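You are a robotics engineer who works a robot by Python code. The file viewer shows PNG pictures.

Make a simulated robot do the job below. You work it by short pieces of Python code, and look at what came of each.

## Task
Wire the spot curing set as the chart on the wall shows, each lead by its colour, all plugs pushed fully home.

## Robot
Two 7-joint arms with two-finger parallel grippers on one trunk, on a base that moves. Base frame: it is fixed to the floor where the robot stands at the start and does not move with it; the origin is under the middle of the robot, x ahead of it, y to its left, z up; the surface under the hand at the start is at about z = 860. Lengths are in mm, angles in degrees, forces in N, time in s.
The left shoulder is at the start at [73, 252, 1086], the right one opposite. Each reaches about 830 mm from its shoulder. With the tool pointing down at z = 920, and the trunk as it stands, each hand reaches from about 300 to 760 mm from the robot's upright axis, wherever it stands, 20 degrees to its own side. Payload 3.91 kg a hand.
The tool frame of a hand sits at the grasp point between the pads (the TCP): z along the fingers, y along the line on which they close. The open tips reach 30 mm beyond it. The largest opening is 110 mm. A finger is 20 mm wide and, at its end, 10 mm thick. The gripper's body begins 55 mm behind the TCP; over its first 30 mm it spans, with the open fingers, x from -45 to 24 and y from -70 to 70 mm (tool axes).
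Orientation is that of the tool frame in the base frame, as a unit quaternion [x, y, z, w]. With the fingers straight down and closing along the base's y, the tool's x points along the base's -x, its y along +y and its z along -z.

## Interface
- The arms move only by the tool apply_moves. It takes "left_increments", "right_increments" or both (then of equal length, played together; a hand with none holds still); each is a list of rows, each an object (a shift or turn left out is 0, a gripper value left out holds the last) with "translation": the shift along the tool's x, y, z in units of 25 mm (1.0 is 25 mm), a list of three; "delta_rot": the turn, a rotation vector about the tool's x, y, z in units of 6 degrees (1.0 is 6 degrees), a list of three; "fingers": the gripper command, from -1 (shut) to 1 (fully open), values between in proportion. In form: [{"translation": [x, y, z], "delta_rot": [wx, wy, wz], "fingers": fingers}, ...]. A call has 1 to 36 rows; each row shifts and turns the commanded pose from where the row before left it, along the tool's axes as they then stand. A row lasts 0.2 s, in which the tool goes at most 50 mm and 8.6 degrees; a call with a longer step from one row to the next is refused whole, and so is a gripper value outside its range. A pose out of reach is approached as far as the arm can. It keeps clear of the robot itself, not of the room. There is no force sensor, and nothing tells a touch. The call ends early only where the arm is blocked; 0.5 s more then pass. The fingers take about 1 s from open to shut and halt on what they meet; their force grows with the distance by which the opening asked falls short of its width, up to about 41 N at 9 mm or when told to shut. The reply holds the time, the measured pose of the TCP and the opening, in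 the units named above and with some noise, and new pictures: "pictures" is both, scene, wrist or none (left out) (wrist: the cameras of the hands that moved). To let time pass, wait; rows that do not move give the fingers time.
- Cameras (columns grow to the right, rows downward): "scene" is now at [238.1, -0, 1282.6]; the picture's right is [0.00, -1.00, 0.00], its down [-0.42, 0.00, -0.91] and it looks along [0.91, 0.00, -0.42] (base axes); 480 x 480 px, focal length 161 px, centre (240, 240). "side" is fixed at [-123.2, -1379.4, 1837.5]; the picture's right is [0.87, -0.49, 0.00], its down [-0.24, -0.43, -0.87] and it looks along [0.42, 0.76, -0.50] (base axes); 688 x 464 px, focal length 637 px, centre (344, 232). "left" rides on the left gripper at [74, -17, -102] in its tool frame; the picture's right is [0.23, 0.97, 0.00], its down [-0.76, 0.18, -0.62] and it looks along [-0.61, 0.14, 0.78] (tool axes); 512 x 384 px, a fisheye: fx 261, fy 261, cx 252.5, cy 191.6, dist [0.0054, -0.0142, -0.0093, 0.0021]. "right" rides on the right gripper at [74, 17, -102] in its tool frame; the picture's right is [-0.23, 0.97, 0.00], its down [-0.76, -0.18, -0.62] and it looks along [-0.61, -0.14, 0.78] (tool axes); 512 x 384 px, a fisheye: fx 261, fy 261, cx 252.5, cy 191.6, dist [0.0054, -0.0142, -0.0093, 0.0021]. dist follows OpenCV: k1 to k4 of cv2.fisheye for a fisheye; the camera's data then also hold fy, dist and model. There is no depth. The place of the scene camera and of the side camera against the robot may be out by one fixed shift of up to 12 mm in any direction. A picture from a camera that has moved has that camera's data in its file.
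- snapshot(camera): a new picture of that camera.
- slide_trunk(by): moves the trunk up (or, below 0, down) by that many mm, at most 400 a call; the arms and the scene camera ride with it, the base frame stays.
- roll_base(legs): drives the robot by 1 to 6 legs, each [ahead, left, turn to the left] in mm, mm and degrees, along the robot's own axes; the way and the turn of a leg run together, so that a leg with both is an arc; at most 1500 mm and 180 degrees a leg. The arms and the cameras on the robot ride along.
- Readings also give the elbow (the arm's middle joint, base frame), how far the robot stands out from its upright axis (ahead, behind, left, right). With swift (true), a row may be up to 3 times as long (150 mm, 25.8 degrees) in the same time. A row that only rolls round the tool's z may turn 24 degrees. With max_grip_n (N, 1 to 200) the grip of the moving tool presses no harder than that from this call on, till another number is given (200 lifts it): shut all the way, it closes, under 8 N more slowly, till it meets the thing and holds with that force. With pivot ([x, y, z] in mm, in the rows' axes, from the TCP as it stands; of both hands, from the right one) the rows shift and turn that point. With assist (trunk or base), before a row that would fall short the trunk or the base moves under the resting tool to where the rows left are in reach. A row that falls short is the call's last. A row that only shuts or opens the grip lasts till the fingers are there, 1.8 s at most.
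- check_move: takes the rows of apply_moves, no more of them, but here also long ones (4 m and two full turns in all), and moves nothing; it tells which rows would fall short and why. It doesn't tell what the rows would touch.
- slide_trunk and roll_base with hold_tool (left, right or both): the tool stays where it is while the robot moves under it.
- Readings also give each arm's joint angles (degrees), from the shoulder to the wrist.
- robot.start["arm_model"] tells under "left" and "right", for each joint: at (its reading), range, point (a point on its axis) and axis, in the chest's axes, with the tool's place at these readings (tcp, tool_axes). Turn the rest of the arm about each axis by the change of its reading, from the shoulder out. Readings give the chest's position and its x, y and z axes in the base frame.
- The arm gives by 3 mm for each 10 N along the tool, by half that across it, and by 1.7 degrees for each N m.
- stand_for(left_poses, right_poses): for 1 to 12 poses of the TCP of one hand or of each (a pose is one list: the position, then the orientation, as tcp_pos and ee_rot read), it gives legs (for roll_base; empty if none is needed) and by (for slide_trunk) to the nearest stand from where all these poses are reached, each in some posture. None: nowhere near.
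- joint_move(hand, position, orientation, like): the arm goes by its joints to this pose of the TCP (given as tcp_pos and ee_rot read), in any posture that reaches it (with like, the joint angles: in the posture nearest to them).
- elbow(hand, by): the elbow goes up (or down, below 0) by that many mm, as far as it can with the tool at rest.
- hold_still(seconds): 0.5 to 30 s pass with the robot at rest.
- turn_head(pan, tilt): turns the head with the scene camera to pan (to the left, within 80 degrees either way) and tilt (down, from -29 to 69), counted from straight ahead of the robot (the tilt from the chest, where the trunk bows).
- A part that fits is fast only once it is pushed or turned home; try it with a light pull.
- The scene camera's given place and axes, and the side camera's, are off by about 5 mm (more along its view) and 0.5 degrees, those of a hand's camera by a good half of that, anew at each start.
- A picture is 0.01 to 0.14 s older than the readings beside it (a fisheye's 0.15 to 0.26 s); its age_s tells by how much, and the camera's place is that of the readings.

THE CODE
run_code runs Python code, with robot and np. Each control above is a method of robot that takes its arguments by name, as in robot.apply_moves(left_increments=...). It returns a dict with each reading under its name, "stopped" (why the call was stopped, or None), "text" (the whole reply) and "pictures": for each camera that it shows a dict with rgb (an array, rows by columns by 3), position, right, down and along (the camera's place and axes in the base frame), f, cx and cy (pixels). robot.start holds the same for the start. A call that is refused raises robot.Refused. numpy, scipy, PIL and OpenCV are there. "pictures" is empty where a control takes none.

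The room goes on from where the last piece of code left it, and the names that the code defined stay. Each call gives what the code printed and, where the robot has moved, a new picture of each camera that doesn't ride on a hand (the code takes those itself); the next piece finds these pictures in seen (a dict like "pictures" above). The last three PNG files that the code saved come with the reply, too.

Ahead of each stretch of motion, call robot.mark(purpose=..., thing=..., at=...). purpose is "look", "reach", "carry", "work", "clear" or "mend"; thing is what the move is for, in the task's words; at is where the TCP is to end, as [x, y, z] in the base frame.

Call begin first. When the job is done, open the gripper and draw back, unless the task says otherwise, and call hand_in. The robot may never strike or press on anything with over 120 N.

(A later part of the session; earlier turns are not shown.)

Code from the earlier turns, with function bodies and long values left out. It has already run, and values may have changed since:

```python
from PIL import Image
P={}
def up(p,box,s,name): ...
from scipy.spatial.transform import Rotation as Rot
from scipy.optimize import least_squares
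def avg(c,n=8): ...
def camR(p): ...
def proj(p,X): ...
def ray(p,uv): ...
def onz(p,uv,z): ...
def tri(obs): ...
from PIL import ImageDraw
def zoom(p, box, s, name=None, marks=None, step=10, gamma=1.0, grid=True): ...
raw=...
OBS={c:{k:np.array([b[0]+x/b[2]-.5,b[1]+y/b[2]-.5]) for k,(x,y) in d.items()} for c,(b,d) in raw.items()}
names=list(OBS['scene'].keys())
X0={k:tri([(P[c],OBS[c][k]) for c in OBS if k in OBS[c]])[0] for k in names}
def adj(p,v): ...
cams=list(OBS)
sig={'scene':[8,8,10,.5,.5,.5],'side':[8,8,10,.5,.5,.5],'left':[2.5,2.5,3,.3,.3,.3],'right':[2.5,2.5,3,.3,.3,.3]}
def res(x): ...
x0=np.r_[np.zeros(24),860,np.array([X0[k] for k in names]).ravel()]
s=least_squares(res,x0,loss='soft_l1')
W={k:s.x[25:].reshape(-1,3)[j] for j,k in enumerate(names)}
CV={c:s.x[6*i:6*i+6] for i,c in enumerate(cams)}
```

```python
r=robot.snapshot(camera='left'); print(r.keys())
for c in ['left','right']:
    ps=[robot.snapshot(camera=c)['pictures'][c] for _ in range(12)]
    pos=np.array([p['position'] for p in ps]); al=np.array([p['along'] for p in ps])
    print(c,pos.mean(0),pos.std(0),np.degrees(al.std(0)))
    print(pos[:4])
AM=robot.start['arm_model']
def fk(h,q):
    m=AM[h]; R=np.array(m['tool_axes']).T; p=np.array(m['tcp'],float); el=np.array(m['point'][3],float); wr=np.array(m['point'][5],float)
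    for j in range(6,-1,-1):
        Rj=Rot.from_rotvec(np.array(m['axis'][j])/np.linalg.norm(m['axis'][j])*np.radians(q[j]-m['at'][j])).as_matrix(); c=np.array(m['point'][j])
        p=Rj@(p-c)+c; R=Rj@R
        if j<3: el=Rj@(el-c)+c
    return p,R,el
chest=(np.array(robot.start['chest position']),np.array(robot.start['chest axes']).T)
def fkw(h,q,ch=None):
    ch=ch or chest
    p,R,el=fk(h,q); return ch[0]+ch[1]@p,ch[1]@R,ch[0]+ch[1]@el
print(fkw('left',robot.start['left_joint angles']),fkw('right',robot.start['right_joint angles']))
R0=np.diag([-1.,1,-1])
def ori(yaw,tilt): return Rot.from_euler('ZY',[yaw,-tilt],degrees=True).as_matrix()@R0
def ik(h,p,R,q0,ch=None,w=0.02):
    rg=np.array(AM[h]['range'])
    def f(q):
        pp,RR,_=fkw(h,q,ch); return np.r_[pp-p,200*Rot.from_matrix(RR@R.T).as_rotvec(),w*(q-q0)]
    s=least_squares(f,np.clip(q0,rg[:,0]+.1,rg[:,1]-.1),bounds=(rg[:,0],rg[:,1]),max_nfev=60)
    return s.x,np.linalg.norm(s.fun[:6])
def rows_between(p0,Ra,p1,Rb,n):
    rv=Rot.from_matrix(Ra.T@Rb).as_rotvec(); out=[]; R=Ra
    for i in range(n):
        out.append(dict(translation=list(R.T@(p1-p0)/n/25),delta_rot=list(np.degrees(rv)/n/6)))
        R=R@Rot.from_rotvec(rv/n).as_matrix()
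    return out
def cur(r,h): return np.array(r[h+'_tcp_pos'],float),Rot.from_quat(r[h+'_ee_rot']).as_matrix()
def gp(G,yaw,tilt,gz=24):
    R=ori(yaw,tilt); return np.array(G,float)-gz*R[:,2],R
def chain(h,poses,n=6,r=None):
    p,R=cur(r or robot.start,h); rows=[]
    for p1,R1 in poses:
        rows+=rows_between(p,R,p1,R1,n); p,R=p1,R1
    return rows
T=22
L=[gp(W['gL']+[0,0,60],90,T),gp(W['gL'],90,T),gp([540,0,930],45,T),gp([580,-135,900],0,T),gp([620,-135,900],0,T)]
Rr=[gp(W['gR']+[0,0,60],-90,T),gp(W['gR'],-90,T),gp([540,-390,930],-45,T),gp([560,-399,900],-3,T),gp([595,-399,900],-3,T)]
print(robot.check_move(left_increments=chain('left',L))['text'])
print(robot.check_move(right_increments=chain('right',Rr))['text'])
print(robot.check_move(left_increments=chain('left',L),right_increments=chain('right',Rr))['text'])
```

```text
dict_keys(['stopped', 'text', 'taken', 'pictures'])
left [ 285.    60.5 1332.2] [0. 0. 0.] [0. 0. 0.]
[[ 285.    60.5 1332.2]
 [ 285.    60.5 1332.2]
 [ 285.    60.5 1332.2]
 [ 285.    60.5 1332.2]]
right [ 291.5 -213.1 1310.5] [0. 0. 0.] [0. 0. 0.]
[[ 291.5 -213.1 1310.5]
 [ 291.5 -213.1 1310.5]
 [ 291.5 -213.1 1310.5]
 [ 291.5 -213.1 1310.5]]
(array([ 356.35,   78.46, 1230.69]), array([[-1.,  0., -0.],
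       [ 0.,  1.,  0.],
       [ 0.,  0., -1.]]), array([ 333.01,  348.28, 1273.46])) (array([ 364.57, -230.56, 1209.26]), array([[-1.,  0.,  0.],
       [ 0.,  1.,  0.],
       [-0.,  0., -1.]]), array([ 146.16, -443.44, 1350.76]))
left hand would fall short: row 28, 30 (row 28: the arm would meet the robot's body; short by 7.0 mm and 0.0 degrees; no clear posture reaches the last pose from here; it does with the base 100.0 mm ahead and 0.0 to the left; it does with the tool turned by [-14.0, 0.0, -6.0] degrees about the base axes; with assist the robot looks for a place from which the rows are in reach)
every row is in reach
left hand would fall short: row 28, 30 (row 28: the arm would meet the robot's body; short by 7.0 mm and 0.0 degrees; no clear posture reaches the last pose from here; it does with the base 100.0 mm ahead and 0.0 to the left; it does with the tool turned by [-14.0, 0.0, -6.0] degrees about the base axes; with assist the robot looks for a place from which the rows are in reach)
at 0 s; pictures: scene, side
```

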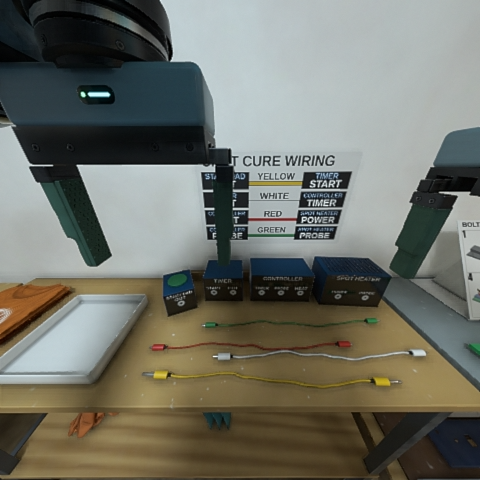

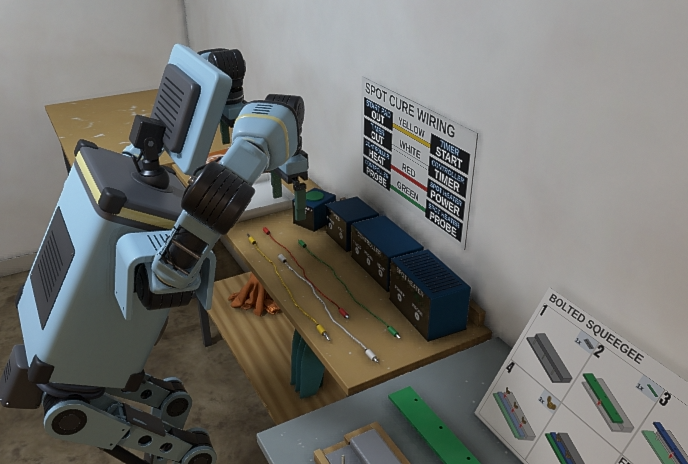

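```python
def pl(pr): return list(map(float,pr[0]))+list(map(float,Rot.from_matrix(pr[1]).as_quat()))
yawS=dict(padOUT=23.8,tSTART=0,tOUT=0,cTIMER=-.8,cPROBE=-.8,cHEAT=-.8,hPOWER=-3.6,hPROBE=-3.6)
def nrm(s): a=np.radians(yawS[s]); return np.array([np.cos(a),np.sin(a),0])
def sp(s,back,T=22): return gp(W[s]-back*nrm(s),yawS[s],T)
for T in (15,22,30):
    Lp=[gp(W[k],90,T) for k in('gL','rL','wL','yL')]+[sp(s,b,T) for s in('cPROBE','cHEAT','tOUT','padOUT') for b in(10,70)]
    Rp=[gp(W[k],-90,T) for k in('gR','rR','wR','yR')]+[sp(s,b,T) for s in('hPROBE','hPOWER','cTIMER','tSTART') for b in(10,70)]
    print(T,robot.stand_for(left_poses=[pl(x) for x in Lp],right_poses=[pl(x) for x in Rp])['text'])
Ps=adj(P['scene'],CV['scene']); Pd=adj(P['side'],CV['side'])
print('edge',onz(Ps,(240,408),862),onz(Ps,(100,408),862),onz(Ps,(440,407),862))
zoom(P['side'],(0,200,400,464),4,'a.png',step=20,gamma=.7)
```

```text
15 legs: [[150.0, 75.0, 0.0], [0.0, 0.0, -15.0]]
by: 100.0
22 legs: [[150.0, -75.0, 0.0]]
by: 100.0
30 legs: [[75.0, -75.0, 0.0]]
by: 0.0
edge [367.14   0.55 862.  ] [368.02 270.35 862.  ] [ 367.3  -385.34  862.  ]
at 0 s; pictures: scene, side, a.png
```

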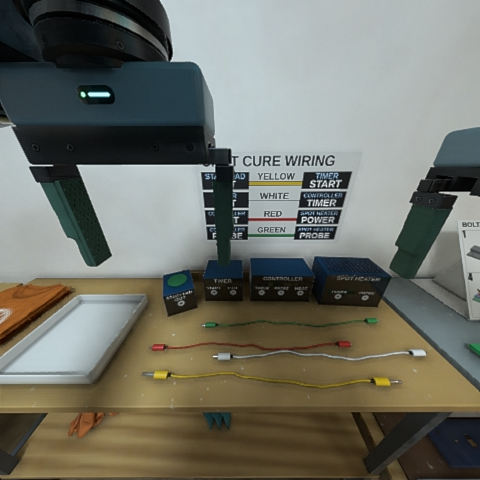

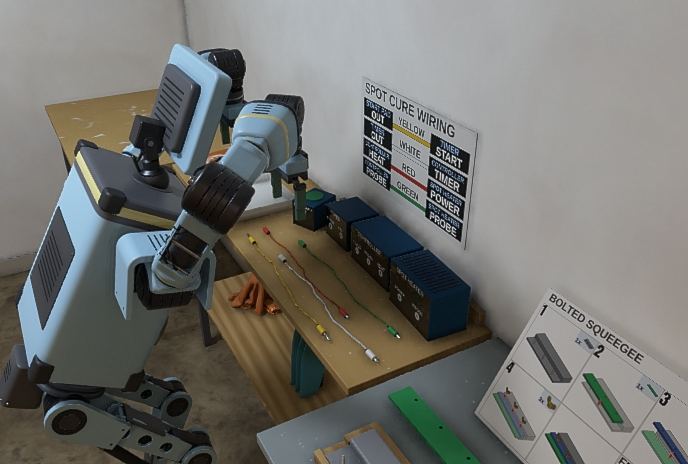

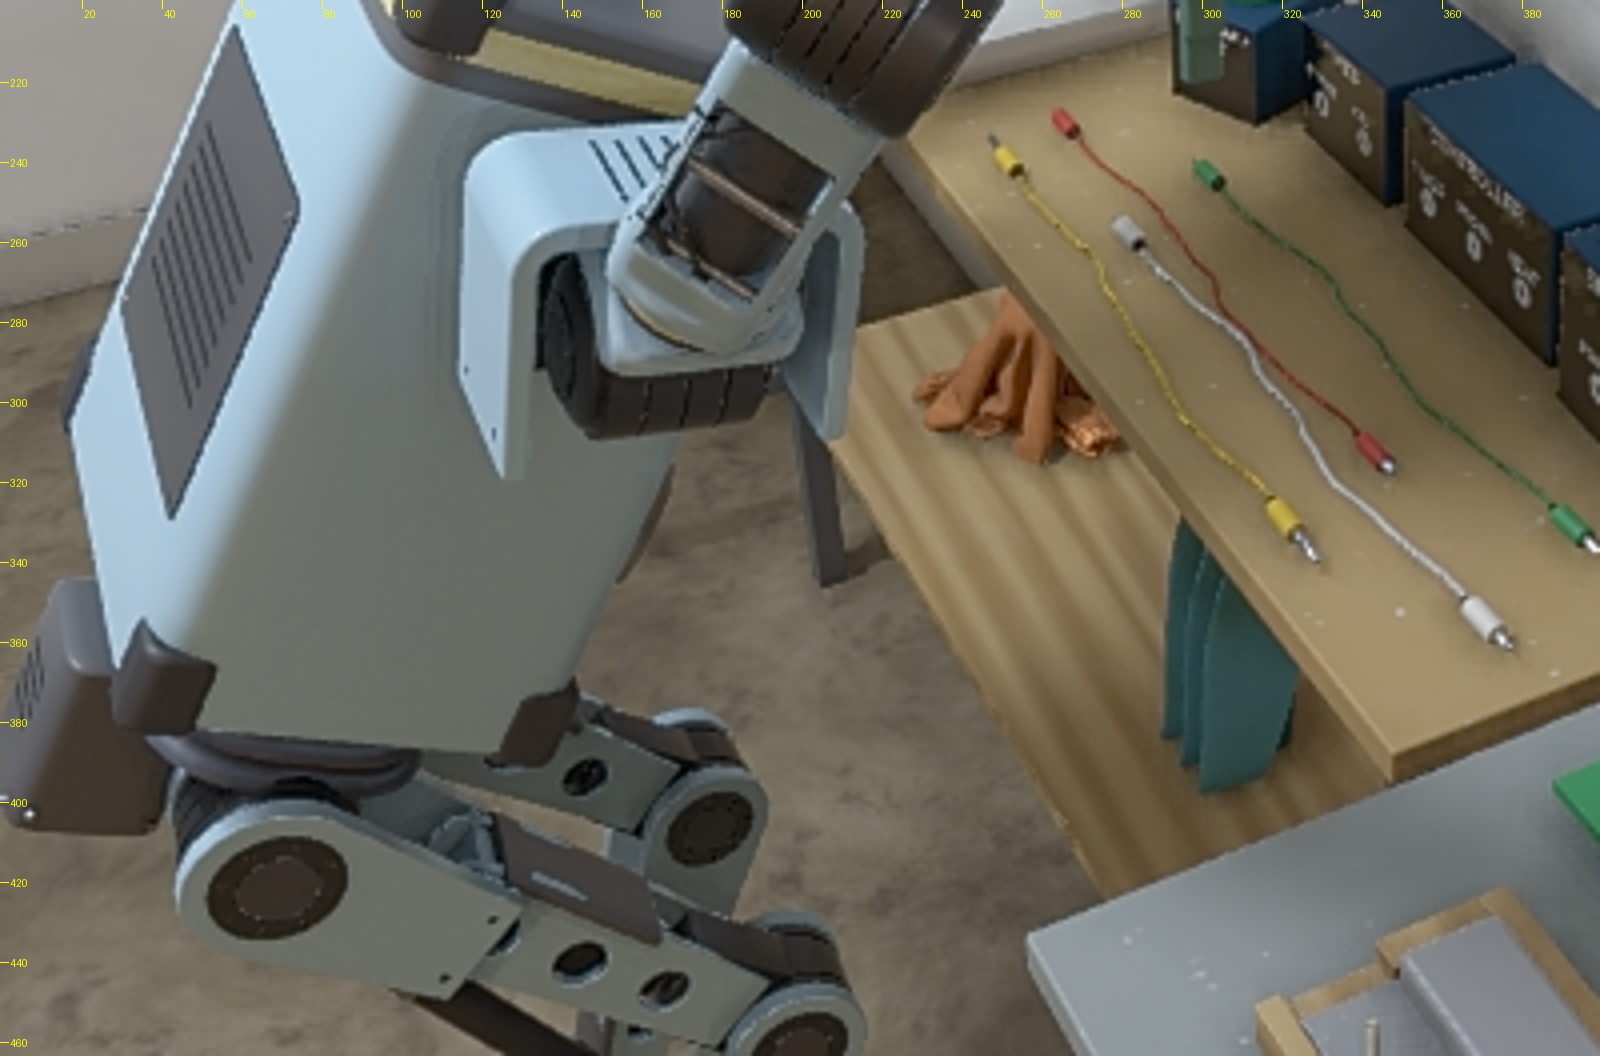

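```python
import re,time
job={'g':('cPROBE','hPROBE'),'r':('cHEAT','hPOWER'),'w':('tOUT','cTIMER'),'y':('padOUT','tSTART')}
def path_for(h,c,T):
    k=c+('L' if h=='left' else 'R'); sg=1 if h=='left' else -1; s=job[c][0 if h=='left' else 1]
    mid=(W[k]+W[s]-80*nrm(s))/2; mid[2]=950
    return [gp(W[k]+[0,0,80],90*sg,T),gp(W[k],90*sg,T),gp(W[k]+[0,0,50],85*sg,T),gp(mid,45*sg,T),sp(s,80,T),sp(s,10,T)]
def test(dx,dy,T):
    out=[]
    for c in 'grwy':
        for h in('left','right'):
            ps=[(p-[dx,dy,0],R) for p,R in path_for(h,c,T)]
            t=robot.check_move(**{h+'_increments':chain(h,ps,6)})['text']
            if 'every row' not in t: out.append((c,h,t[:170]))
    return out
t0=time.time()
for dx,dy,T in [(40,-100,25),(75,-100,25),(60,-75,30)]:
    print(dx,dy,T)
    for o in test(dx,dy,T): print('   ',o)
    print(time.time()-t0)
```

```text
40 -100 25
    ('r', 'right', 'right hand would fall short: row 5, 6, 7, 8, 9, 10, 11, 12, 13, 14, 15, 16, 17, 18, 19, 20, 21 (row 5: joint 2 at its end (1 is at the shoulder); short by 16.0 mm and 6.0')
    ('w', 'right', 'right hand would fall short: row 24, 25, 26, 27, 28, 29, 30, 31, 32, 33, 34, 35, 36 (row 24: joint 2 at its end (1 is at the shoulder); short by 21.0 mm and 4.0 degrees; ')
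    ('y', 'right', 'right hand would fall short: row 19, 20, 21, 22, 23, 24, 25, 26, 27, 28, 29, 30, 31, 32, 33, 34, 35, 36 (row 19: joint 2, 6 at its end (1 is at the shoulder); short by 27')
3.5294058322906494
75 -100 25
    ('r', 'right', 'right hand would fall short: row 5, 6, 7, 8, 9, 10, 11, 12, 13, 14, 15, 16, 17, 18, 19, 20, 21 (row 5: joint 2 at its end (1 is at the shoulder); short by 8.0 mm and 3.0 ')
    ('w', 'right', 'right hand would fall short: row 24, 25, 26, 27, 28, 29, 30, 31, 32, 33, 34, 35, 36 (row 24: joint 2 at its end (1 is at the shoulder); short by 17.0 mm and 4.0 degrees; ')
    ('y', 'left', 'left hand would fall short: row 10, 11, 12, 13, 14 (row 10: joint 1, 7 at its end (1 is at the shoulder); short by 8.0 mm and 0.0 degrees; another posture of the arm reac')
    ('y', 'right', 'right hand would fall short: row 19, 20, 21, 22, 23, 24, 25, 26, 27, 28, 29, 30, 31, 32, 33, 34, 35, 36 (row 19: joint 2, 6 at its end (1 is at the shoulder); short by 30')
7.222017765045166
60 -75 30
    ('r', 'right', 'right hand would fall short: row 6, 7, 8, 9, 10, 11, 12, 13, 14, 15, 16, 17, 18, 19, 20 (row 6: joint 2, 6 at its end (1 is at the shoulder); short by 40.0 mm and 15.0 de')
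    ('w', 'right', 'right hand would fall short: row 25, 26, 27, 28, 29, 30, 31, 32, 33, 34, 35, 36 (row 25: joint 2 at its end (1 is at the shoulder); short by 31.0 mm and 7.0 degrees; anot')
    ('y', 'left', 'left hand would fall short: row 9, 10, 11, 12, 13, 14 (row 9: joint 1, 7 at its end (1 is at the shoulder); short by 7.0 mm and 0.0 degrees; another posture of the arm re')
    ('y', 'right', 'right hand would fall short: row 19, 20, 21, 22, 23, 24, 25, 26, 27, 28, 29, 30, 31, 32, 33, 34, 35, 36 (row 19: joint 2, 6 at its end (1 is at the shoulder); short by 20')
10.190728664398193
at 0 s; pictures: scene, side
```

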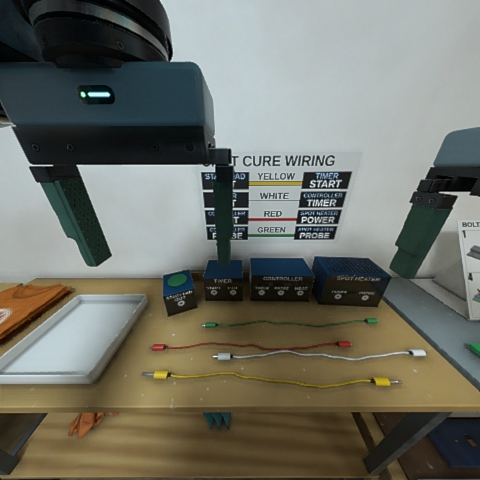

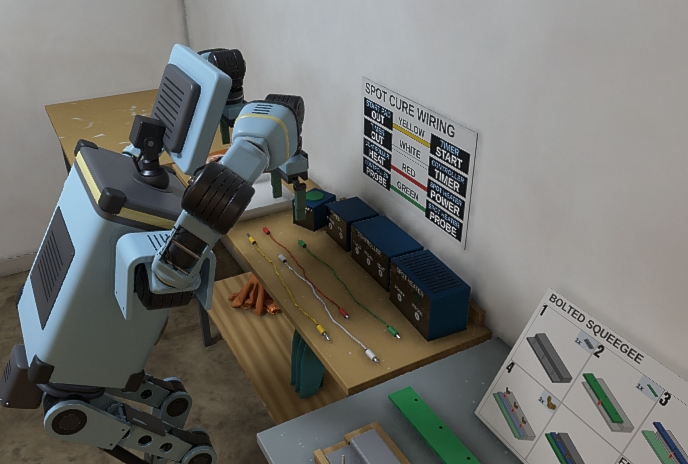

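```python
def fkfast(h):
    m=AM[h]; ax=np.array(m['axis'],float); ax/=np.linalg.norm(ax,axis=1)[:,None]; pt=np.array(m['point'],float); at=np.array(m['at'])
    K=[np.array([[0,-a[2],a[1]],[a[2],0,-a[0]],[-a[1],a[0],0]]) for a in ax]; K2=[k@k for k in K]
    Rt=np.array(m['tool_axes']).T; u,s_,vt=np.linalg.svd(Rt); Rt=u@vt; tp=np.array(m['tcp'],float)
    def f(q):
        R=np.eye(3); t=np.zeros(3); A=[];C=[]
        for j in range(7):
            A.append(R@ax[j]); C.append(R@pt[j]+t)
            a=np.radians(q[j]-at[j]); Rj=np.eye(3)+np.sin(a)*K[j]+(1-np.cos(a))*K2[j]
            t=t+R@(pt[j]-Rj@pt[j]); R=R@Rj
        p=R@tp+t; A=np.array(A);C=np.array(C)
        J=np.vstack([np.cross(A,p-C).T,200*A.T])*np.pi/180
        return p,R@Rt,J,C
    return f
FK={h:fkfast(h) for h in('left','right')}
def ikn(h,p,R,q,ch,it=60,null=0.0):
    rg=np.array(AM[h]['range']); pc=ch[1].T@(p-ch[0]); Rc=ch[1].T@R; q=np.array(q,float)
    for i in range(it):
        pp,RR,J,C=FK[h](q); e=np.r_[pc-pp,200*Rot.from_matrix(Rc@RR.T).as_rotvec()]
        Ji=J.T@np.linalg.inv(J@J.T+.02*np.eye(6)); dq=Ji@e
        if null and i<it-8:
            g=np.exp(-(q-rg[:,0])/12)-np.exp(-(rg[:,1]-q)/12); g/=np.abs(g).max()+1e-9
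            dq+=null*(np.eye(7)-Ji@J)@g
        dq*=min(1,15/np.abs(dq).max()); q=np.clip(q+dq,rg[:,0],rg[:,1])
    return q,np.linalg.norm(e),np.minimum(q-rg[:,0],rg[:,1]-q).min(),ch[0]+ch[1]@C[3]
def seq(h,q,dx,dy,T,ch0=chest,order='grwy',verbose=True):
    ch=(ch0[0]+[dx,dy,0],ch0[1]); worst=99
    for c in order:
        for i,(p,R) in enumerate(path_for(h,c,T)):
            q,e,m,el=ikn(h,p,R,q,ch,40,3)
            if verbose and i in(1,3,4,5): print(h,c,i,np.round(q),round(e,1),round(m),np.round(el))
            worst=min(worst,m-e)
    return worst
seq('left',robot.start['left_joint angles'],60,-90,25)
seq('right',robot.start['right_joint angles'],60,-90,25)
```

```text
left g 1 [ 142.   22. -120.  104.   98.  -89.  166.] 0.0 6 [ 436.  260. 1187.]
left g 3 [ 144.   13. -105.  106.   92.  -92.  134.] 0.0 23 [ 439.  210. 1213.]
left g 4 [131.   7. -99. 103.  73. -83.  98.] 0.0 30 [ 462.  172. 1143.]
left g 5 [128.   6. -97.  89.  72. -81.  85.] 0.0 29 [ 465.  166. 1124.]
left r 1 [ 139.   48. -116.  125.   87.  -97.  164.] 0.0 8 [ 367.  392. 1152.]
left r 3 [ 146.   18. -105.  116.   92.  -93.  138.] 0.0 22 [ 431.  240. 1217.]
left r 4 [131.  -4. -99.  92.  75. -83.  98.] 0.0 19 [ 458.  108. 1141.]
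left r 5 [127.  -5. -97.  77.  73. -81.  84.] 0.0 18 [ 459.  101. 1120.]
left w 1 [ 163.    1. -137.  117.  120.  -63.  172.] 2.1 0 [ 393.  146. 1296.]
left w 3 [ 146.   23. -105.  121.   91.  -93.  139.] 0.0 22 [ 422.  267. 1217.]
left w 4 [ 132.   34. -101.  122.   70.  -81.   91.] 0.0 22 [ 420.  326. 1138.]
left w 5 [127.  32. -96. 108.  70. -80.  79.] 0.0 35 [ 430.  313. 1116.]
left y 1 [ 143.   44. -118.  136.   91.  -95.  172.] 21.5 0 [ 379.  373. 1170.]
left y 3 [ 148.   50. -107.  138.   86.  -97.  130.] 0.0 6 [ 346.  399. 1187.]
left y 4 [ 136.   52. -106.  134.   70.  -88.  106.] 0.0 10 [ 353.  408. 1140.]
left y 5 [ 130.   53. -100.  121.   69.  -86.   93.] 0.0 23 [ 352.  412. 1119.]
right g 1 [-36. 141.  56. 109. -90.  89. -26.] 0.0 6 [ 390. -534. 1179.]
right g 3 [-22. 129.  57. 125. -96.  85. -66.] 0.0 18 [ 324. -586. 1211.]
right g 4 [ -23.  114.   50.  133. -108.   67. -107.] 0.0 11 [ 270. -636. 1164.]
right g 5 [ -27.  122.   52.  118. -103.   61. -114.] 0.0 25 [ 308. -612. 1176.]
right r 1 [-52. 147.  78. 116. -89. 104.  -3.] 30.0 0 [ 426. -498. 1121.]
right r 3 [-34. 142.  73. 127. -93.  94. -49.] 0.0 5 [ 390. -522. 1200.]
right r 4 [ -34.  128.   63.  132. -109.   72.  -93.] 0.0 12 [ 344. -586. 1170.]
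right r 5 [ -37.  133.   63.  117. -106.   67. -103.] 0.0 14 [ 365. -567. 1170.]
right w 1 [-25. 128.  45. 129. -93.  88. -20.] 0.0 15 [ 329. -589. 1197.]
right w 3 [-36. 147.  76. 124. -92.  95. -45.] 11.2 0 [ 405. -499. 1200.]
right w 4 [ -55.  147.   87.  113. -112.   91.  -79.] 174.4 0 [ 427. -498. 1107.]
right w 5 [ -56.  147.   88.  101. -112.   87.  -90.] 195.4 0 [ 428. -498. 1102.]
right y 1 [-42. 147.  68. 134. -85.  96.   8.] 0.0 0 [ 417. -500. 1163.]
right y 3 [-45. 147.  88. 117. -89. 105. -27.] 182.4 0 [ 419. -498. 1159.]
right y 4 [ -56.  147.   88.  106. -110.   97.  -65.] 382.6 0 [ 427. -498. 1105.]
right y 5 [ -57.  147.   88.   96. -112.   94.  -76.] 402.0 0 [ 428. -498. 1100.]
at 0 s; pictures: none, as the robot has not moved
```

```python
cand={'left':[[140,20,-110,105,95,-88,160],[140,20,-110,105,-85,88,-20]],
      'right':[[140,20,110,105,-95,-88,-160],[140,20,110,105,85,88,20],[140,20,110,105,-95,88,-20],[140,20,110,105,85,-88,20]]}
for h in cand:
    for q in cand[h]:
        print(h,q,[round(seq(h,q,dx,dy,25,verbose=False)) for dx,dy in[(0,-100),(40,-80),(60,-90),(80,-100)]])
seq('left',cand['left'][1],50,-90,25)
seq('right',cand['right'][1],50,-90,25)
```

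```text
left [140, 20, -110, 105, 95, -88, 160] [0, -15, -22, -28]
left [140, 20, -110, 105, -85, 88, -20] [11, 10, 6, 1]
right [140, 20, 110, 105, -95, -88, -160] [-796, -790, -777, -768]
right [140, 20, 110, 105, 85, 88, 20] [-863, -721, -727, -733]
right [140, 20, 110, 105, -95, 88, -20] [-795, -790, -777, -768]
right [140, 20, 110, 105, 85, -88, 20] [-741, -721, -727, -733]
left g 1 [ 138.   23. -116.  102.  -84.   93.  -15.] 0.0 22 [ 430.  265. 1170.]
left g 3 [ 144.   13. -106.  104.  -89.   92.  -48.] 0.0 23 [ 430.  209. 1211.]
left g 4 [ 131.    7. -100.  102. -106.   82.  -83.] 0.0 30 [ 452.  172. 1144.]
left g 5 [ 128.    5.  -98.   87. -107.   80.  -96.] 0.0 28 [ 454.  163. 1126.]
left r 1 [ 140.   47. -117.  123.  -93.   97.  -17.] 0.0 18 [ 360.  388. 1154.]
left r 3 [ 145.   18. -105.  114.  -88.   93.  -43.] 0.0 22 [ 422.  240. 1215.]
left r 4 [ 131.   -4.  -99.   90. -105.   82.  -84.] 0.0 19 [ 448.  108. 1141.]
left r 5 [ 127.   -6.  -97.   75. -106.   80.  -98.] 0.0 17 [ 449.   98. 1121.]
left w 1 [ 140.   17. -114.  115.  -79.   92.    2.] 0.0 23 [ 435.  235. 1182.]
left w 3 [ 146.   23. -105.  119.  -89.   93.  -43.] 0.0 22 [ 414.  268. 1213.]
left w 4 [ 131.   34. -101.  120. -110.   80.  -91.] 0.0 24 [ 411.  325. 1136.]
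left w 5 [ 128.   31.  -97.  105. -110.   79. -103.] 0.0 36 [ 421.  309. 1119.]
left y 1 [ 141.   44. -116.  134.  -90.   96.   -3.] 0.0 10 [ 370.  374. 1163.]
left y 3 [ 147.   50. -106.  136.  -95.   97.  -51.] 0.0 8 [ 339.  398. 1184.]
left y 4 [ 136.   52. -105.  132. -110.   87.  -75.] 0.0 12 [ 346.  406. 1138.]
left y 5 [ 130.   53. -100.  119. -111.   85.  -88.] 0.0 25 [ 346.  409. 1119.]
right g 1 [152. -23. 136. 118.  73.  42. 172.] 166.0 0 [ 402. -231. 1232.]
right g 3 [170. -23. 147. 126.  63.  29. 172.] 133.9 0 [ 346. -227. 1308.]
right g 4 [170. -23. 147. 131. 103.  38.  88.] 47.7 0 [ 346. -227. 1308.]
right g 5 [167. -23. 147. 116.  92.  36. 103.] 27.3 0 [ 357. -227. 1295.]
right r 1 [170. -23. 147. 137.  79.  34. 172.] 210.8 0 [ 346. -227. 1308.]
right r 3 [170. -23. 147. 139.  73.  37. 172.] 245.7 0 [ 346. -227. 1308.]
right r 4 [170. -23. 147. 136. 107.  35.  99.] 167.4 0 [ 346. -227. 1308.]
right r 5 [170. -23. 147. 119.  93.  33. 112.] 139.0 0 [ 346. -227. 1308.]
right w 1 [163. -23. 146. 132.  74.  32. 172.] 100.7 0 [ 370. -227. 1280.]
right w 3 [170. -23. 147. 141.  76.  39. 172.] 276.1 0 [ 346. -227. 1308.]
right w 4 [170. -23. 147. 144. 128.  22. 130.] 527.4 0 [ 346. -227. 1308.]
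right w 5 [170. -23. 147. 122. 164. -75.  27.] 639.8 0 [ 346. -227. 1308.]
right y 1 [170. -23. 147. 144. 164. -42. 105.] 335.0 0 [ 346. -227. 1308.]
right y 3 [170. -23. 147. 130. 164. -80.  34.] 538.4 0 [ 346. -227. 1308.]
right y 4 [170. -23. 147. 121. 164. -88.   3.] 720.1 0 [ 346. -227. 1308.]
right y 5 [170. -23. 147. 114. 164. -82.  15.] 728.5 0 [ 346. -227. 1308.]
at 0 s; pictures: none, as the robot has not moved
```

```python
rng=np.random.default_rng(0)
for h,c in(('right','w'),('left','r')):
    ch=(chest[0]+[50,-90,0],chest[1]); sols=[]
    p,R=path_for(h,c,25)[3]; rg=np.array(AM[h]['range'])
    for i in range(60):
        q,e,m,el=ikn(h,p,R,rng.uniform(rg[:,0],rg[:,1]),ch,80,3)
        if e<.5 and not any(np.abs(q-s_).max()<25 for s_ in sols): sols.append(q); print(h,np.round(q),round(m),np.round(el),round(seq(h,q,50,-90,25,verbose=False)))
```

```text
right [135.  32. -94. 122. -96. 104. -47.] 11 [ 411. -495. 1157.] 3
right [ 145.   31. -106.  122.   88.  -94.  133.] 21 [ 399. -487. 1205.] -13
left [ 145.   18. -105.  114.   91.  -93.  137.] 22 [ 422.  240. 1215.] -16
left [ 145.   18. -105.  114.  -88.   93.  -43.] 22 [ 422.  240. 1215.] 8
at 0 s; pictures: none, as the robot has not moved
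```

```python
seq('right',[135,32,-94,122,-96,104,-47],40,-100,25)
seq('left',robot.start['left_joint angles'],40,-100,25)
for T in (20,25,30):
  for dx,dy in[(0,-100),(20,-100),(40,-100),(40,-80),(40,-120)]:
    print(T,dx,dy,round(seq('right',[135,32,-94,122,-96,104,-47],dx,dy,T,order='grw',verbose=False)),round(seq('left',robot.start['left_joint angles'],dx,dy,T,order='grw',verbose=False)))
for uv in[(257,434),(257,441)]:
    for z in(760,800,850): print(uv,z,onz(Pd,uv,z))
print(onz(Pd,(347,387),862))
```

```text
right g 1 [ 137.   39. -116.  104.  -93.   94.  -28.] 0.0 21 [ 382. -538. 1154.]
right g 3 [ 142.   52. -105.  121. -101.   95.  -69.] 0.0 20 [ 328. -596. 1162.]
right g 4 [ 130.   67.  -99.  129. -111.   77. -111.] 0.0 15 [ 270. -646. 1109.]
right g 5 [ 123.   60.  -92.  114. -110.   77. -120.] 0.0 30 [ 306. -624. 1094.]
right r 1 [ 139.   23. -115.  111.  -83.   93.   -7.] 0.0 22 [ 418. -455. 1175.]
right r 3 [ 145.   35. -106.  122.  -94.   94.  -51.] 0.0 21 [ 379. -521. 1197.]
right r 4 [ 132.   51. -102.  128. -111.   79.  -97.] 0.0 16 [ 340. -593. 1127.]
right r 5 [ 126.   47.  -95.  112. -111.   79. -108.] 0.0 32 [ 360. -575. 1107.]
right w 1 [ 139.   55. -116.  125.  -97.   98.  -22.] 0.0 17 [ 321. -607. 1143.]
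right w 3 [ 145.   29. -106.  120.  -92.   94.  -47.] 0.0 21 [ 394. -486. 1206.]
right w 4 [ 131.    9. -100.  102. -107.   82.  -84.] 0.0 32 [ 441. -373. 1143.]
right w 5 [ 128.    7.  -98.   86. -107.   79.  -97.] 0.0 30 [ 444. -363. 1126.]
right y 1 [ 141.   30. -115.  130.  -83.   93.    5.] 0.0 14 [ 400. -495. 1178.]
right y 3 [ 145.    3. -103.  105.  -84.   93.  -37.] 0.0 22 [ 419. -340. 1221.]
right y 4 [ 130.  -19. -100.   68. -102.   81.  -90.] 0.0 4 [ 414. -214. 1133.]
right y 5 [ 126.  -23.  -97.   48. -104.   79. -106.] 5.7 0 [ 406. -194. 1109.]
left g 1 [ 140.   23. -119.  101.   97.  -91.  162.] 0.0 10 [ 417.  256. 1178.]
left g 3 [ 144.   14. -106.  103.   90.  -92.  130.] 0.0 23 [ 419.  208. 1208.]
left g 4 [130.   8. -99. 101.  73. -82.  94.] 0.0 31 [ 442.  172. 1138.]
left g 5 [127.   7. -97.  86.  72. -80.  81.] 0.0 30 [ 445.  161. 1120.]
left r 1 [ 138.   49. -115.  121.   85.  -97.  160.] 0.0 12 [ 346.  384. 1148.]
left r 3 [ 145.   20. -105.  113.   91.  -93.  134.] 0.0 22 [ 410.  239. 1212.]
left r 4 [130.  -3. -99.  90.  74. -82.  94.] 0.0 20 [ 440.  108. 1137.]
left r 5 [126.  -5. -96.  74.  73. -80.  81.] 0.0 18 [ 441.   96. 1116.]
left w 1 [ 157.    8. -133.  114.  113.  -71.  172.] 4.8 0 [ 394.  176. 1266.]
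left w 3 [ 145.   25. -106.  118.   90.  -93.  134.] 0.0 22 [ 401.  267. 1211.]
left w 4 [130.  36. -99. 119.  70. -80.  86.] 0.0 25 [ 397.  323. 1130.]
left w 5 [126.  32. -95. 104.  70. -79.  74.] 0.0 36 [ 409.  305. 1111.]
left y 1 [ 139.   46. -115.  132.   89.  -98.  172.] 5.1 0 [ 354.  374. 1153.]
left y 3 [ 146.   51. -106.  135.   84.  -97.  125.] 0.0 9 [ 324.  395. 1179.]
left y 4 [ 134.   53. -104.  130.   70.  -87.  102.] 0.0 14 [ 331.  402. 1133.]
left y 5 [129.  53. -98. 117.  68. -85.  89.] 0.0 27 [ 333.  402. 1114.]
20 0 -100 11 1
20 20 -100 11 -6
20 40 -100 10 -7
20 40 -80 8 -5
20 40 -120 11 -10
25 0 -100 9 0
25 20 -100 8 -6
25 40 -100 7 -5
25 40 -80 6 -5
25 40 -120 8 -8
30 0 -100 7 0
30 20 -100 7 -4
30 40 -100 6 -4
30 40 -80 5 -4
30 40 -120 7 -6
(257, 434) 760 [ 180.41 -427.01  760.  ]
(257, 434) 800 [ 169.04 -462.41  800.  ]
(257, 434) 850 [ 154.84 -506.65  850.  ]
(257, 441) 760 [ 172.98 -445.12  760.  ]
(257, 441) 800 [ 161.9  -479.84  800.  ]
(257, 441) 850 [ 148.04 -523.25  850.  ]
[ 369.8  -490.56  862.  ]
at 0 s; pictures: none, as the robot has not moved
```

```python
def mountR(h):
    sg=1 if h=='left' else -1
    # exact axes guessed from the start data
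    r=np.array([.23*sg,.97,0]);d=np.array([-.76,.18*sg,-.62]);a=np.array([-.61,.14*sg,.78])
    u,s_,vt=np.linalg.svd(np.array([r,d,a]).T); return u@vt
for h in('left','right'):
    p,R=cur(robot.start,h); pf,Rf,_=fkw(h,robot.start[h+'_joint angles'])
    print(h,(R.T@camR(P[h])).T.round(4).tolist(),R.T@(P[h]['position']-p), (Rf.T@camR(P[h])).T.round(4).tolist(),Rf.T@(P[h]['position']-pf))
def toolcam(h):
    q=dict(P[h]); q['position']=np.array([74.,-17 if h=='left' else 17,-102]); q['right'],q['down'],q['along']=mountR(h).T; return q
ims=[]
for h in('left','right'):
    pts=[(x,y,z) for x in(-10,10) for y in(-65,-55,55,65) for z in(30,)]+[(x,y,z) for x in(-10,10) for y in(-55,55) for z in(0,-30)]
    ims.append(zoom(P[h],(60,90,460,290),4,marks=proj(toolcam(h),pts),step=20,gamma=.6))
Image.fromarray(np.vstack([np.array(i) for i in ims])).save('a.png')
```

```text
left [[0.2304, 0.9731, -0.0016], [-0.7606, 0.179, -0.6241], [-0.607, 0.145, 0.7814]] [  71.83  -16.69 -102.17] [[0.2283, 0.9736, 0.0024], [-0.7608, 0.1798, -0.6236], [-0.6076, 0.1405, 0.7818]] [  71.35  -17.88 -101.53]
right [[-0.2288, 0.9735, 0.0013], [-0.762, -0.1783, -0.6225], [-0.6058, -0.1434, 0.7826]] [  74.1   18.  -104. ] [[-0.228, 0.9737, 0.0016], [-0.7627, -0.1776, -0.622], [-0.6053, -0.143, 0.783]] [  73.01   17.41 -101.29]
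at 0 s; pictures: a.png
```

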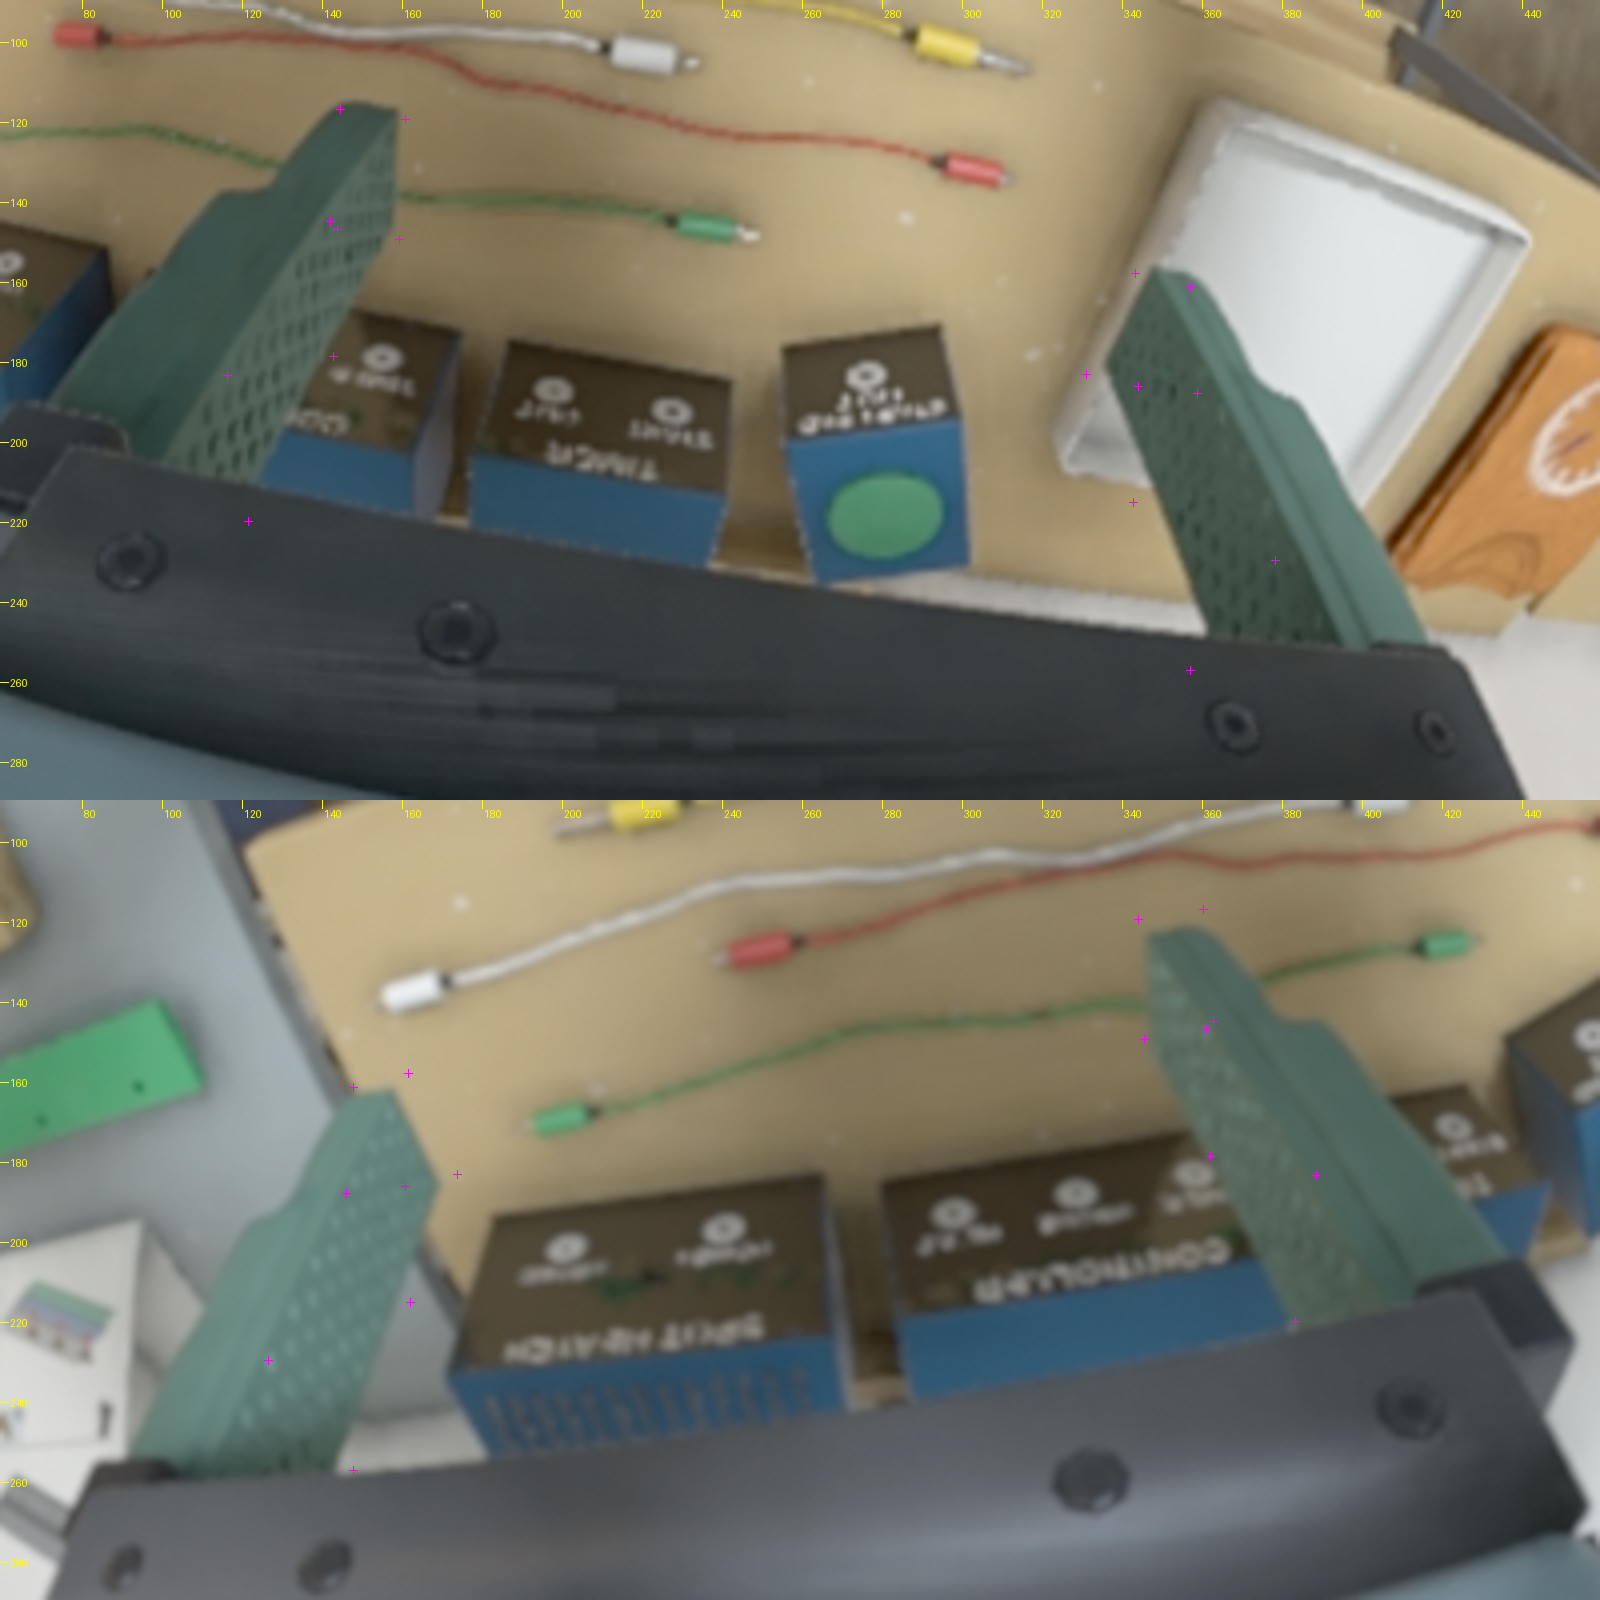

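```python
LOG=[]
def keep(r):
    global last
    last=r; LOG.append({k:v for k,v in r.items() if k not in('pictures','text')}); return r
robot.mark(purpose='reach',thing='green lead',at=[520,-340,1090])
r=keep(robot.roll_base(legs=[[20,-100,0]])); print(r['text'])
p,R=gp([520,-350,1075],-70,25)
ch=(np.array(r['chest position']),np.array(r['chest axes']).T)
q,e,m,el=ikn('right',p,R,[137,39,-116,104,-93,94,-40],ch,60,3); print(q,e,m,el)
qR=q; hovR=(p,R)
```

```text
clock: 1.9
left_tcp_pos: [376.5, -22.9, 1230.0]
left_ee_rot: [0.002, 1.0, -0.001, 0.0]
left_width: 110.1
left_joint angles: [154.4, 21.5, -69.1, 96.5, 128.8, -115.2, 89.9]
left_elbow: [353.0, 247.8, 1273.4]
right_tcp_pos: [385.6, -332.0, 1207.5]
right_ee_rot: [0.0, 1.0, 0.0, 0.0]
right_width: 110.1
right_joint angles: [19.4, 141.1, 47.4, 107.4, -34.3, 94.4, -132.5]
right_elbow: [167.7, -546.0, 1350.5]
trunk travel left (down, up): [-350.0, 164.0]
robot x, y, heading: [17.2, -99.5, 0.1]
stands out: [421.0, 306.0, 419.0, 524.0]
chest position: [74.7, -100.3, 1096.2]
chest axes: [[0.8595, 0.0001, -0.5112], [0.0001, 1.0, 0.0003], [0.5112, -0.0003, 0.8595]]
head pan, tilt: [0.0, 24.8]
[ 158.57   36.06 -107.12  102.99  -78.47  106.42  -50.49] 1.277532131911957e-13 8.577669051129291 [ 323.15 -524.98 1254.22]
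at 2 s; pictures: scene, side
```

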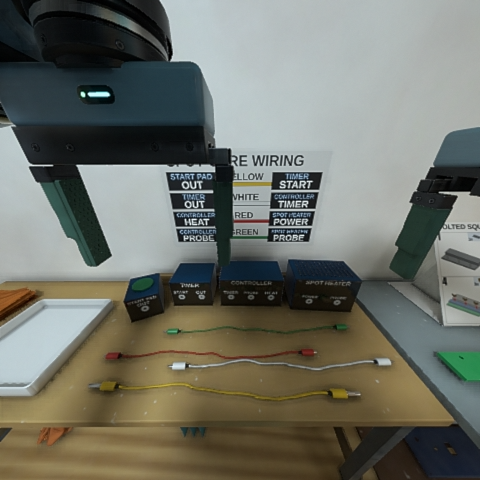

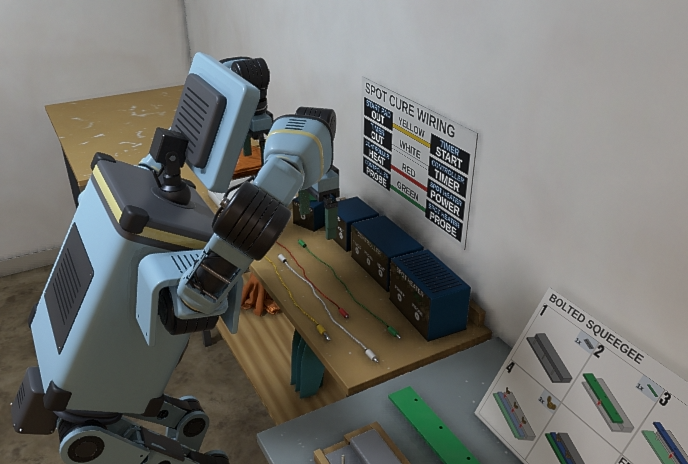

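```python
V=[]  # views
def view(c,n=6,tag=''):
    p=avg(c,n); p['cam']=c; p['tag']=tag; p['read']=LOG[-1]; V.append(p); return p
for c in('left','right','scene'):
    p=view(c,8,'stand'); print(c,p['position'],p['right'].round(4).tolist(),p['along'].round(4).tolist())
zoom(V[-1],(110,140,380,330),6,'a.png',gamma=.8)
p,R=gp([530,-360,1040],-75,25)
q,e,m,el=ikn('right',p,R,qR,ch,60,3); print(q,e,m,el)
robot.mark(purpose='reach',thing='green lead, right plug',at=list(map(float,p)))
try:
    r=keep(robot.joint_move(hand='right',position=list(map(float,p)),orientation=pl((p,R))[3:],like=list(map(float,q)))); print(r['text'],p)
except robot.Refused as ex: print('refused',ex)
```

```text
left [ 301.9  -40.4 1332.8] [-0.2266, 0.974, 0.0007] [0.6074, 0.1418, -0.7816]
right [ 312.1 -314.3 1309.6] [0.2292, 0.9734, -0.0007] [0.6068, -0.1435, -0.7817]
scene [ 257.8 -100.9 1282.6] [-0.0002, -1.0, -0.0003] [0.9076, 0.0, -0.4199]
[ 155.56   36.36 -110.03  102.61  -80.56  104.01  -46.23] 5.1918566361299e-13 10.987048040907993 [ 331.5  -526.88 1239.98]
clock: 8.1
left_tcp_pos: [376.6, -22.7, 1229.8]
left_ee_rot: [0.002, 1.0, -0.001, 0.0]
left_width: 110.1
left_joint angles: [154.7, 21.6, -69.6, 96.5, 129.0, -114.9, 89.7]
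left_elbow: [353.2, 248.9, 1274.2]
right_tcp_pos: [527.7, -350.3, 1062.4]
right_ee_rot: [0.595, 0.774, -0.131, 0.171]
right_width: 110.1
right_joint angles: [152.7, 37.1, -106.3, 102.7, -82.2, 106.5, -45.6]
right_elbow: [335.8, -529.6, 1228.8]
trunk travel left (down, up): [-350.0, 164.0]
robot x, y, heading: [17.2, -99.6, 0.1]
stands out: [578.0, 306.0, 420.0, 502.0]
chest position: [74.8, -100.1, 1096.4]
chest axes: [[0.8596, 0.0, -0.511], [0.0, 1.0, 0.0], [0.511, 0.0, 0.8596]]
head pan, tilt: [0.0, 24.8] [ 527.37 -350.2  1061.75]
at 8 s; pictures: scene, side, a.png
```

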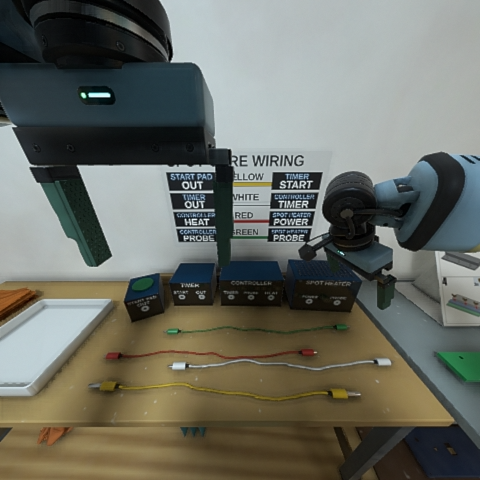

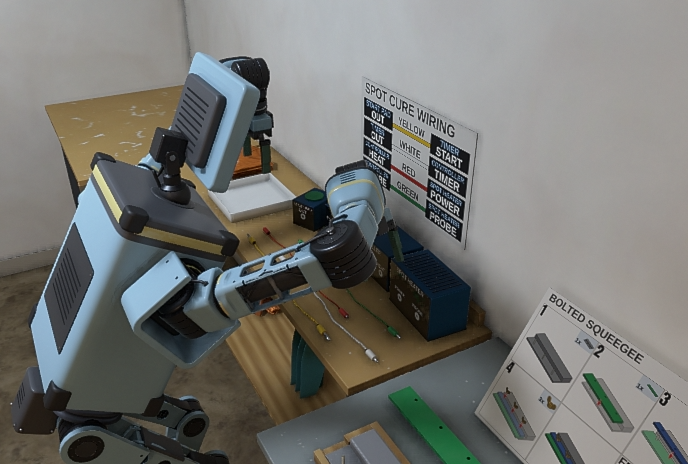

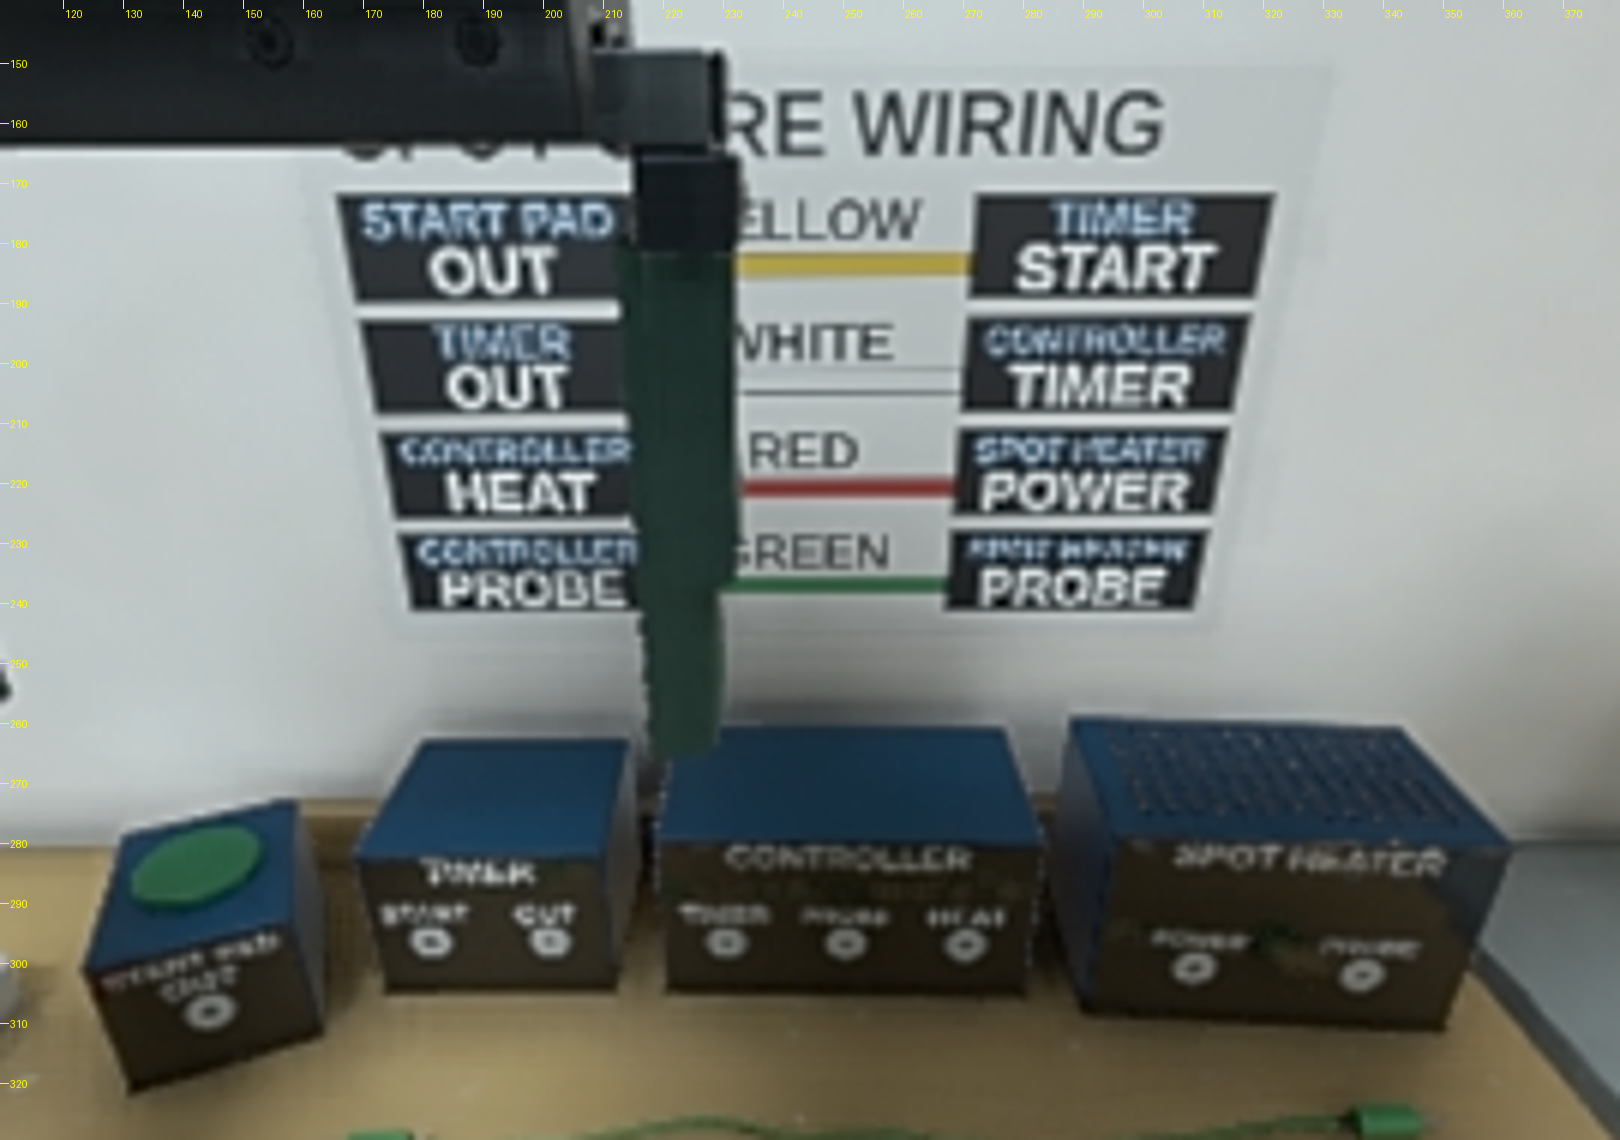

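```python
ch=(np.array([74.75,-100.2,1096.5]),np.array(last['chest axes']).T)
for h in('left','right'):
    pf,Rf,_=fkw(h,last[h+'_joint angles'],ch); p_,R_=cur(last,h); print(h,pf,p_,np.degrees(Rot.from_matrix(Rf@R_.T).as_rotvec()))
a=view('scene',8,'h1'); b=view('side',8,'h1'); c=view('right',8,'h1'); d=view('left',8,'h1')
def boxpts(h,r=None):
    p_,R_=cur(r or last,h)
    return np.array([p_+R_@np.array([x,y,z]) for x in(-45,24) for y in(-70,70) for z in(-55,-85)])
Psn=adj(a,CV['scene'])
zoom(a,(0,0,260,280),5,'a.png',marks=proj(Psn,boxpts('left')),gamma=.55,step=20)
zoom(a,(280,150,460,330),7,'b.png',marks=proj(Psn,boxpts('right')),gamma=.6)
zoom(c,(0,0,512,384),3,'c.png',gamma=.7,step=20)
```

```text
left [ 375.56  -22.34 1229.74] [ 376.6  -22.7 1229.8] [0.19 0.03 0.13]
right [ 526.86 -349.75 1061.37] [ 527.7 -350.3 1062.4] [-0.08  0.08 -0.04]
at 8 s; pictures: a.png, b.png, c.png
```

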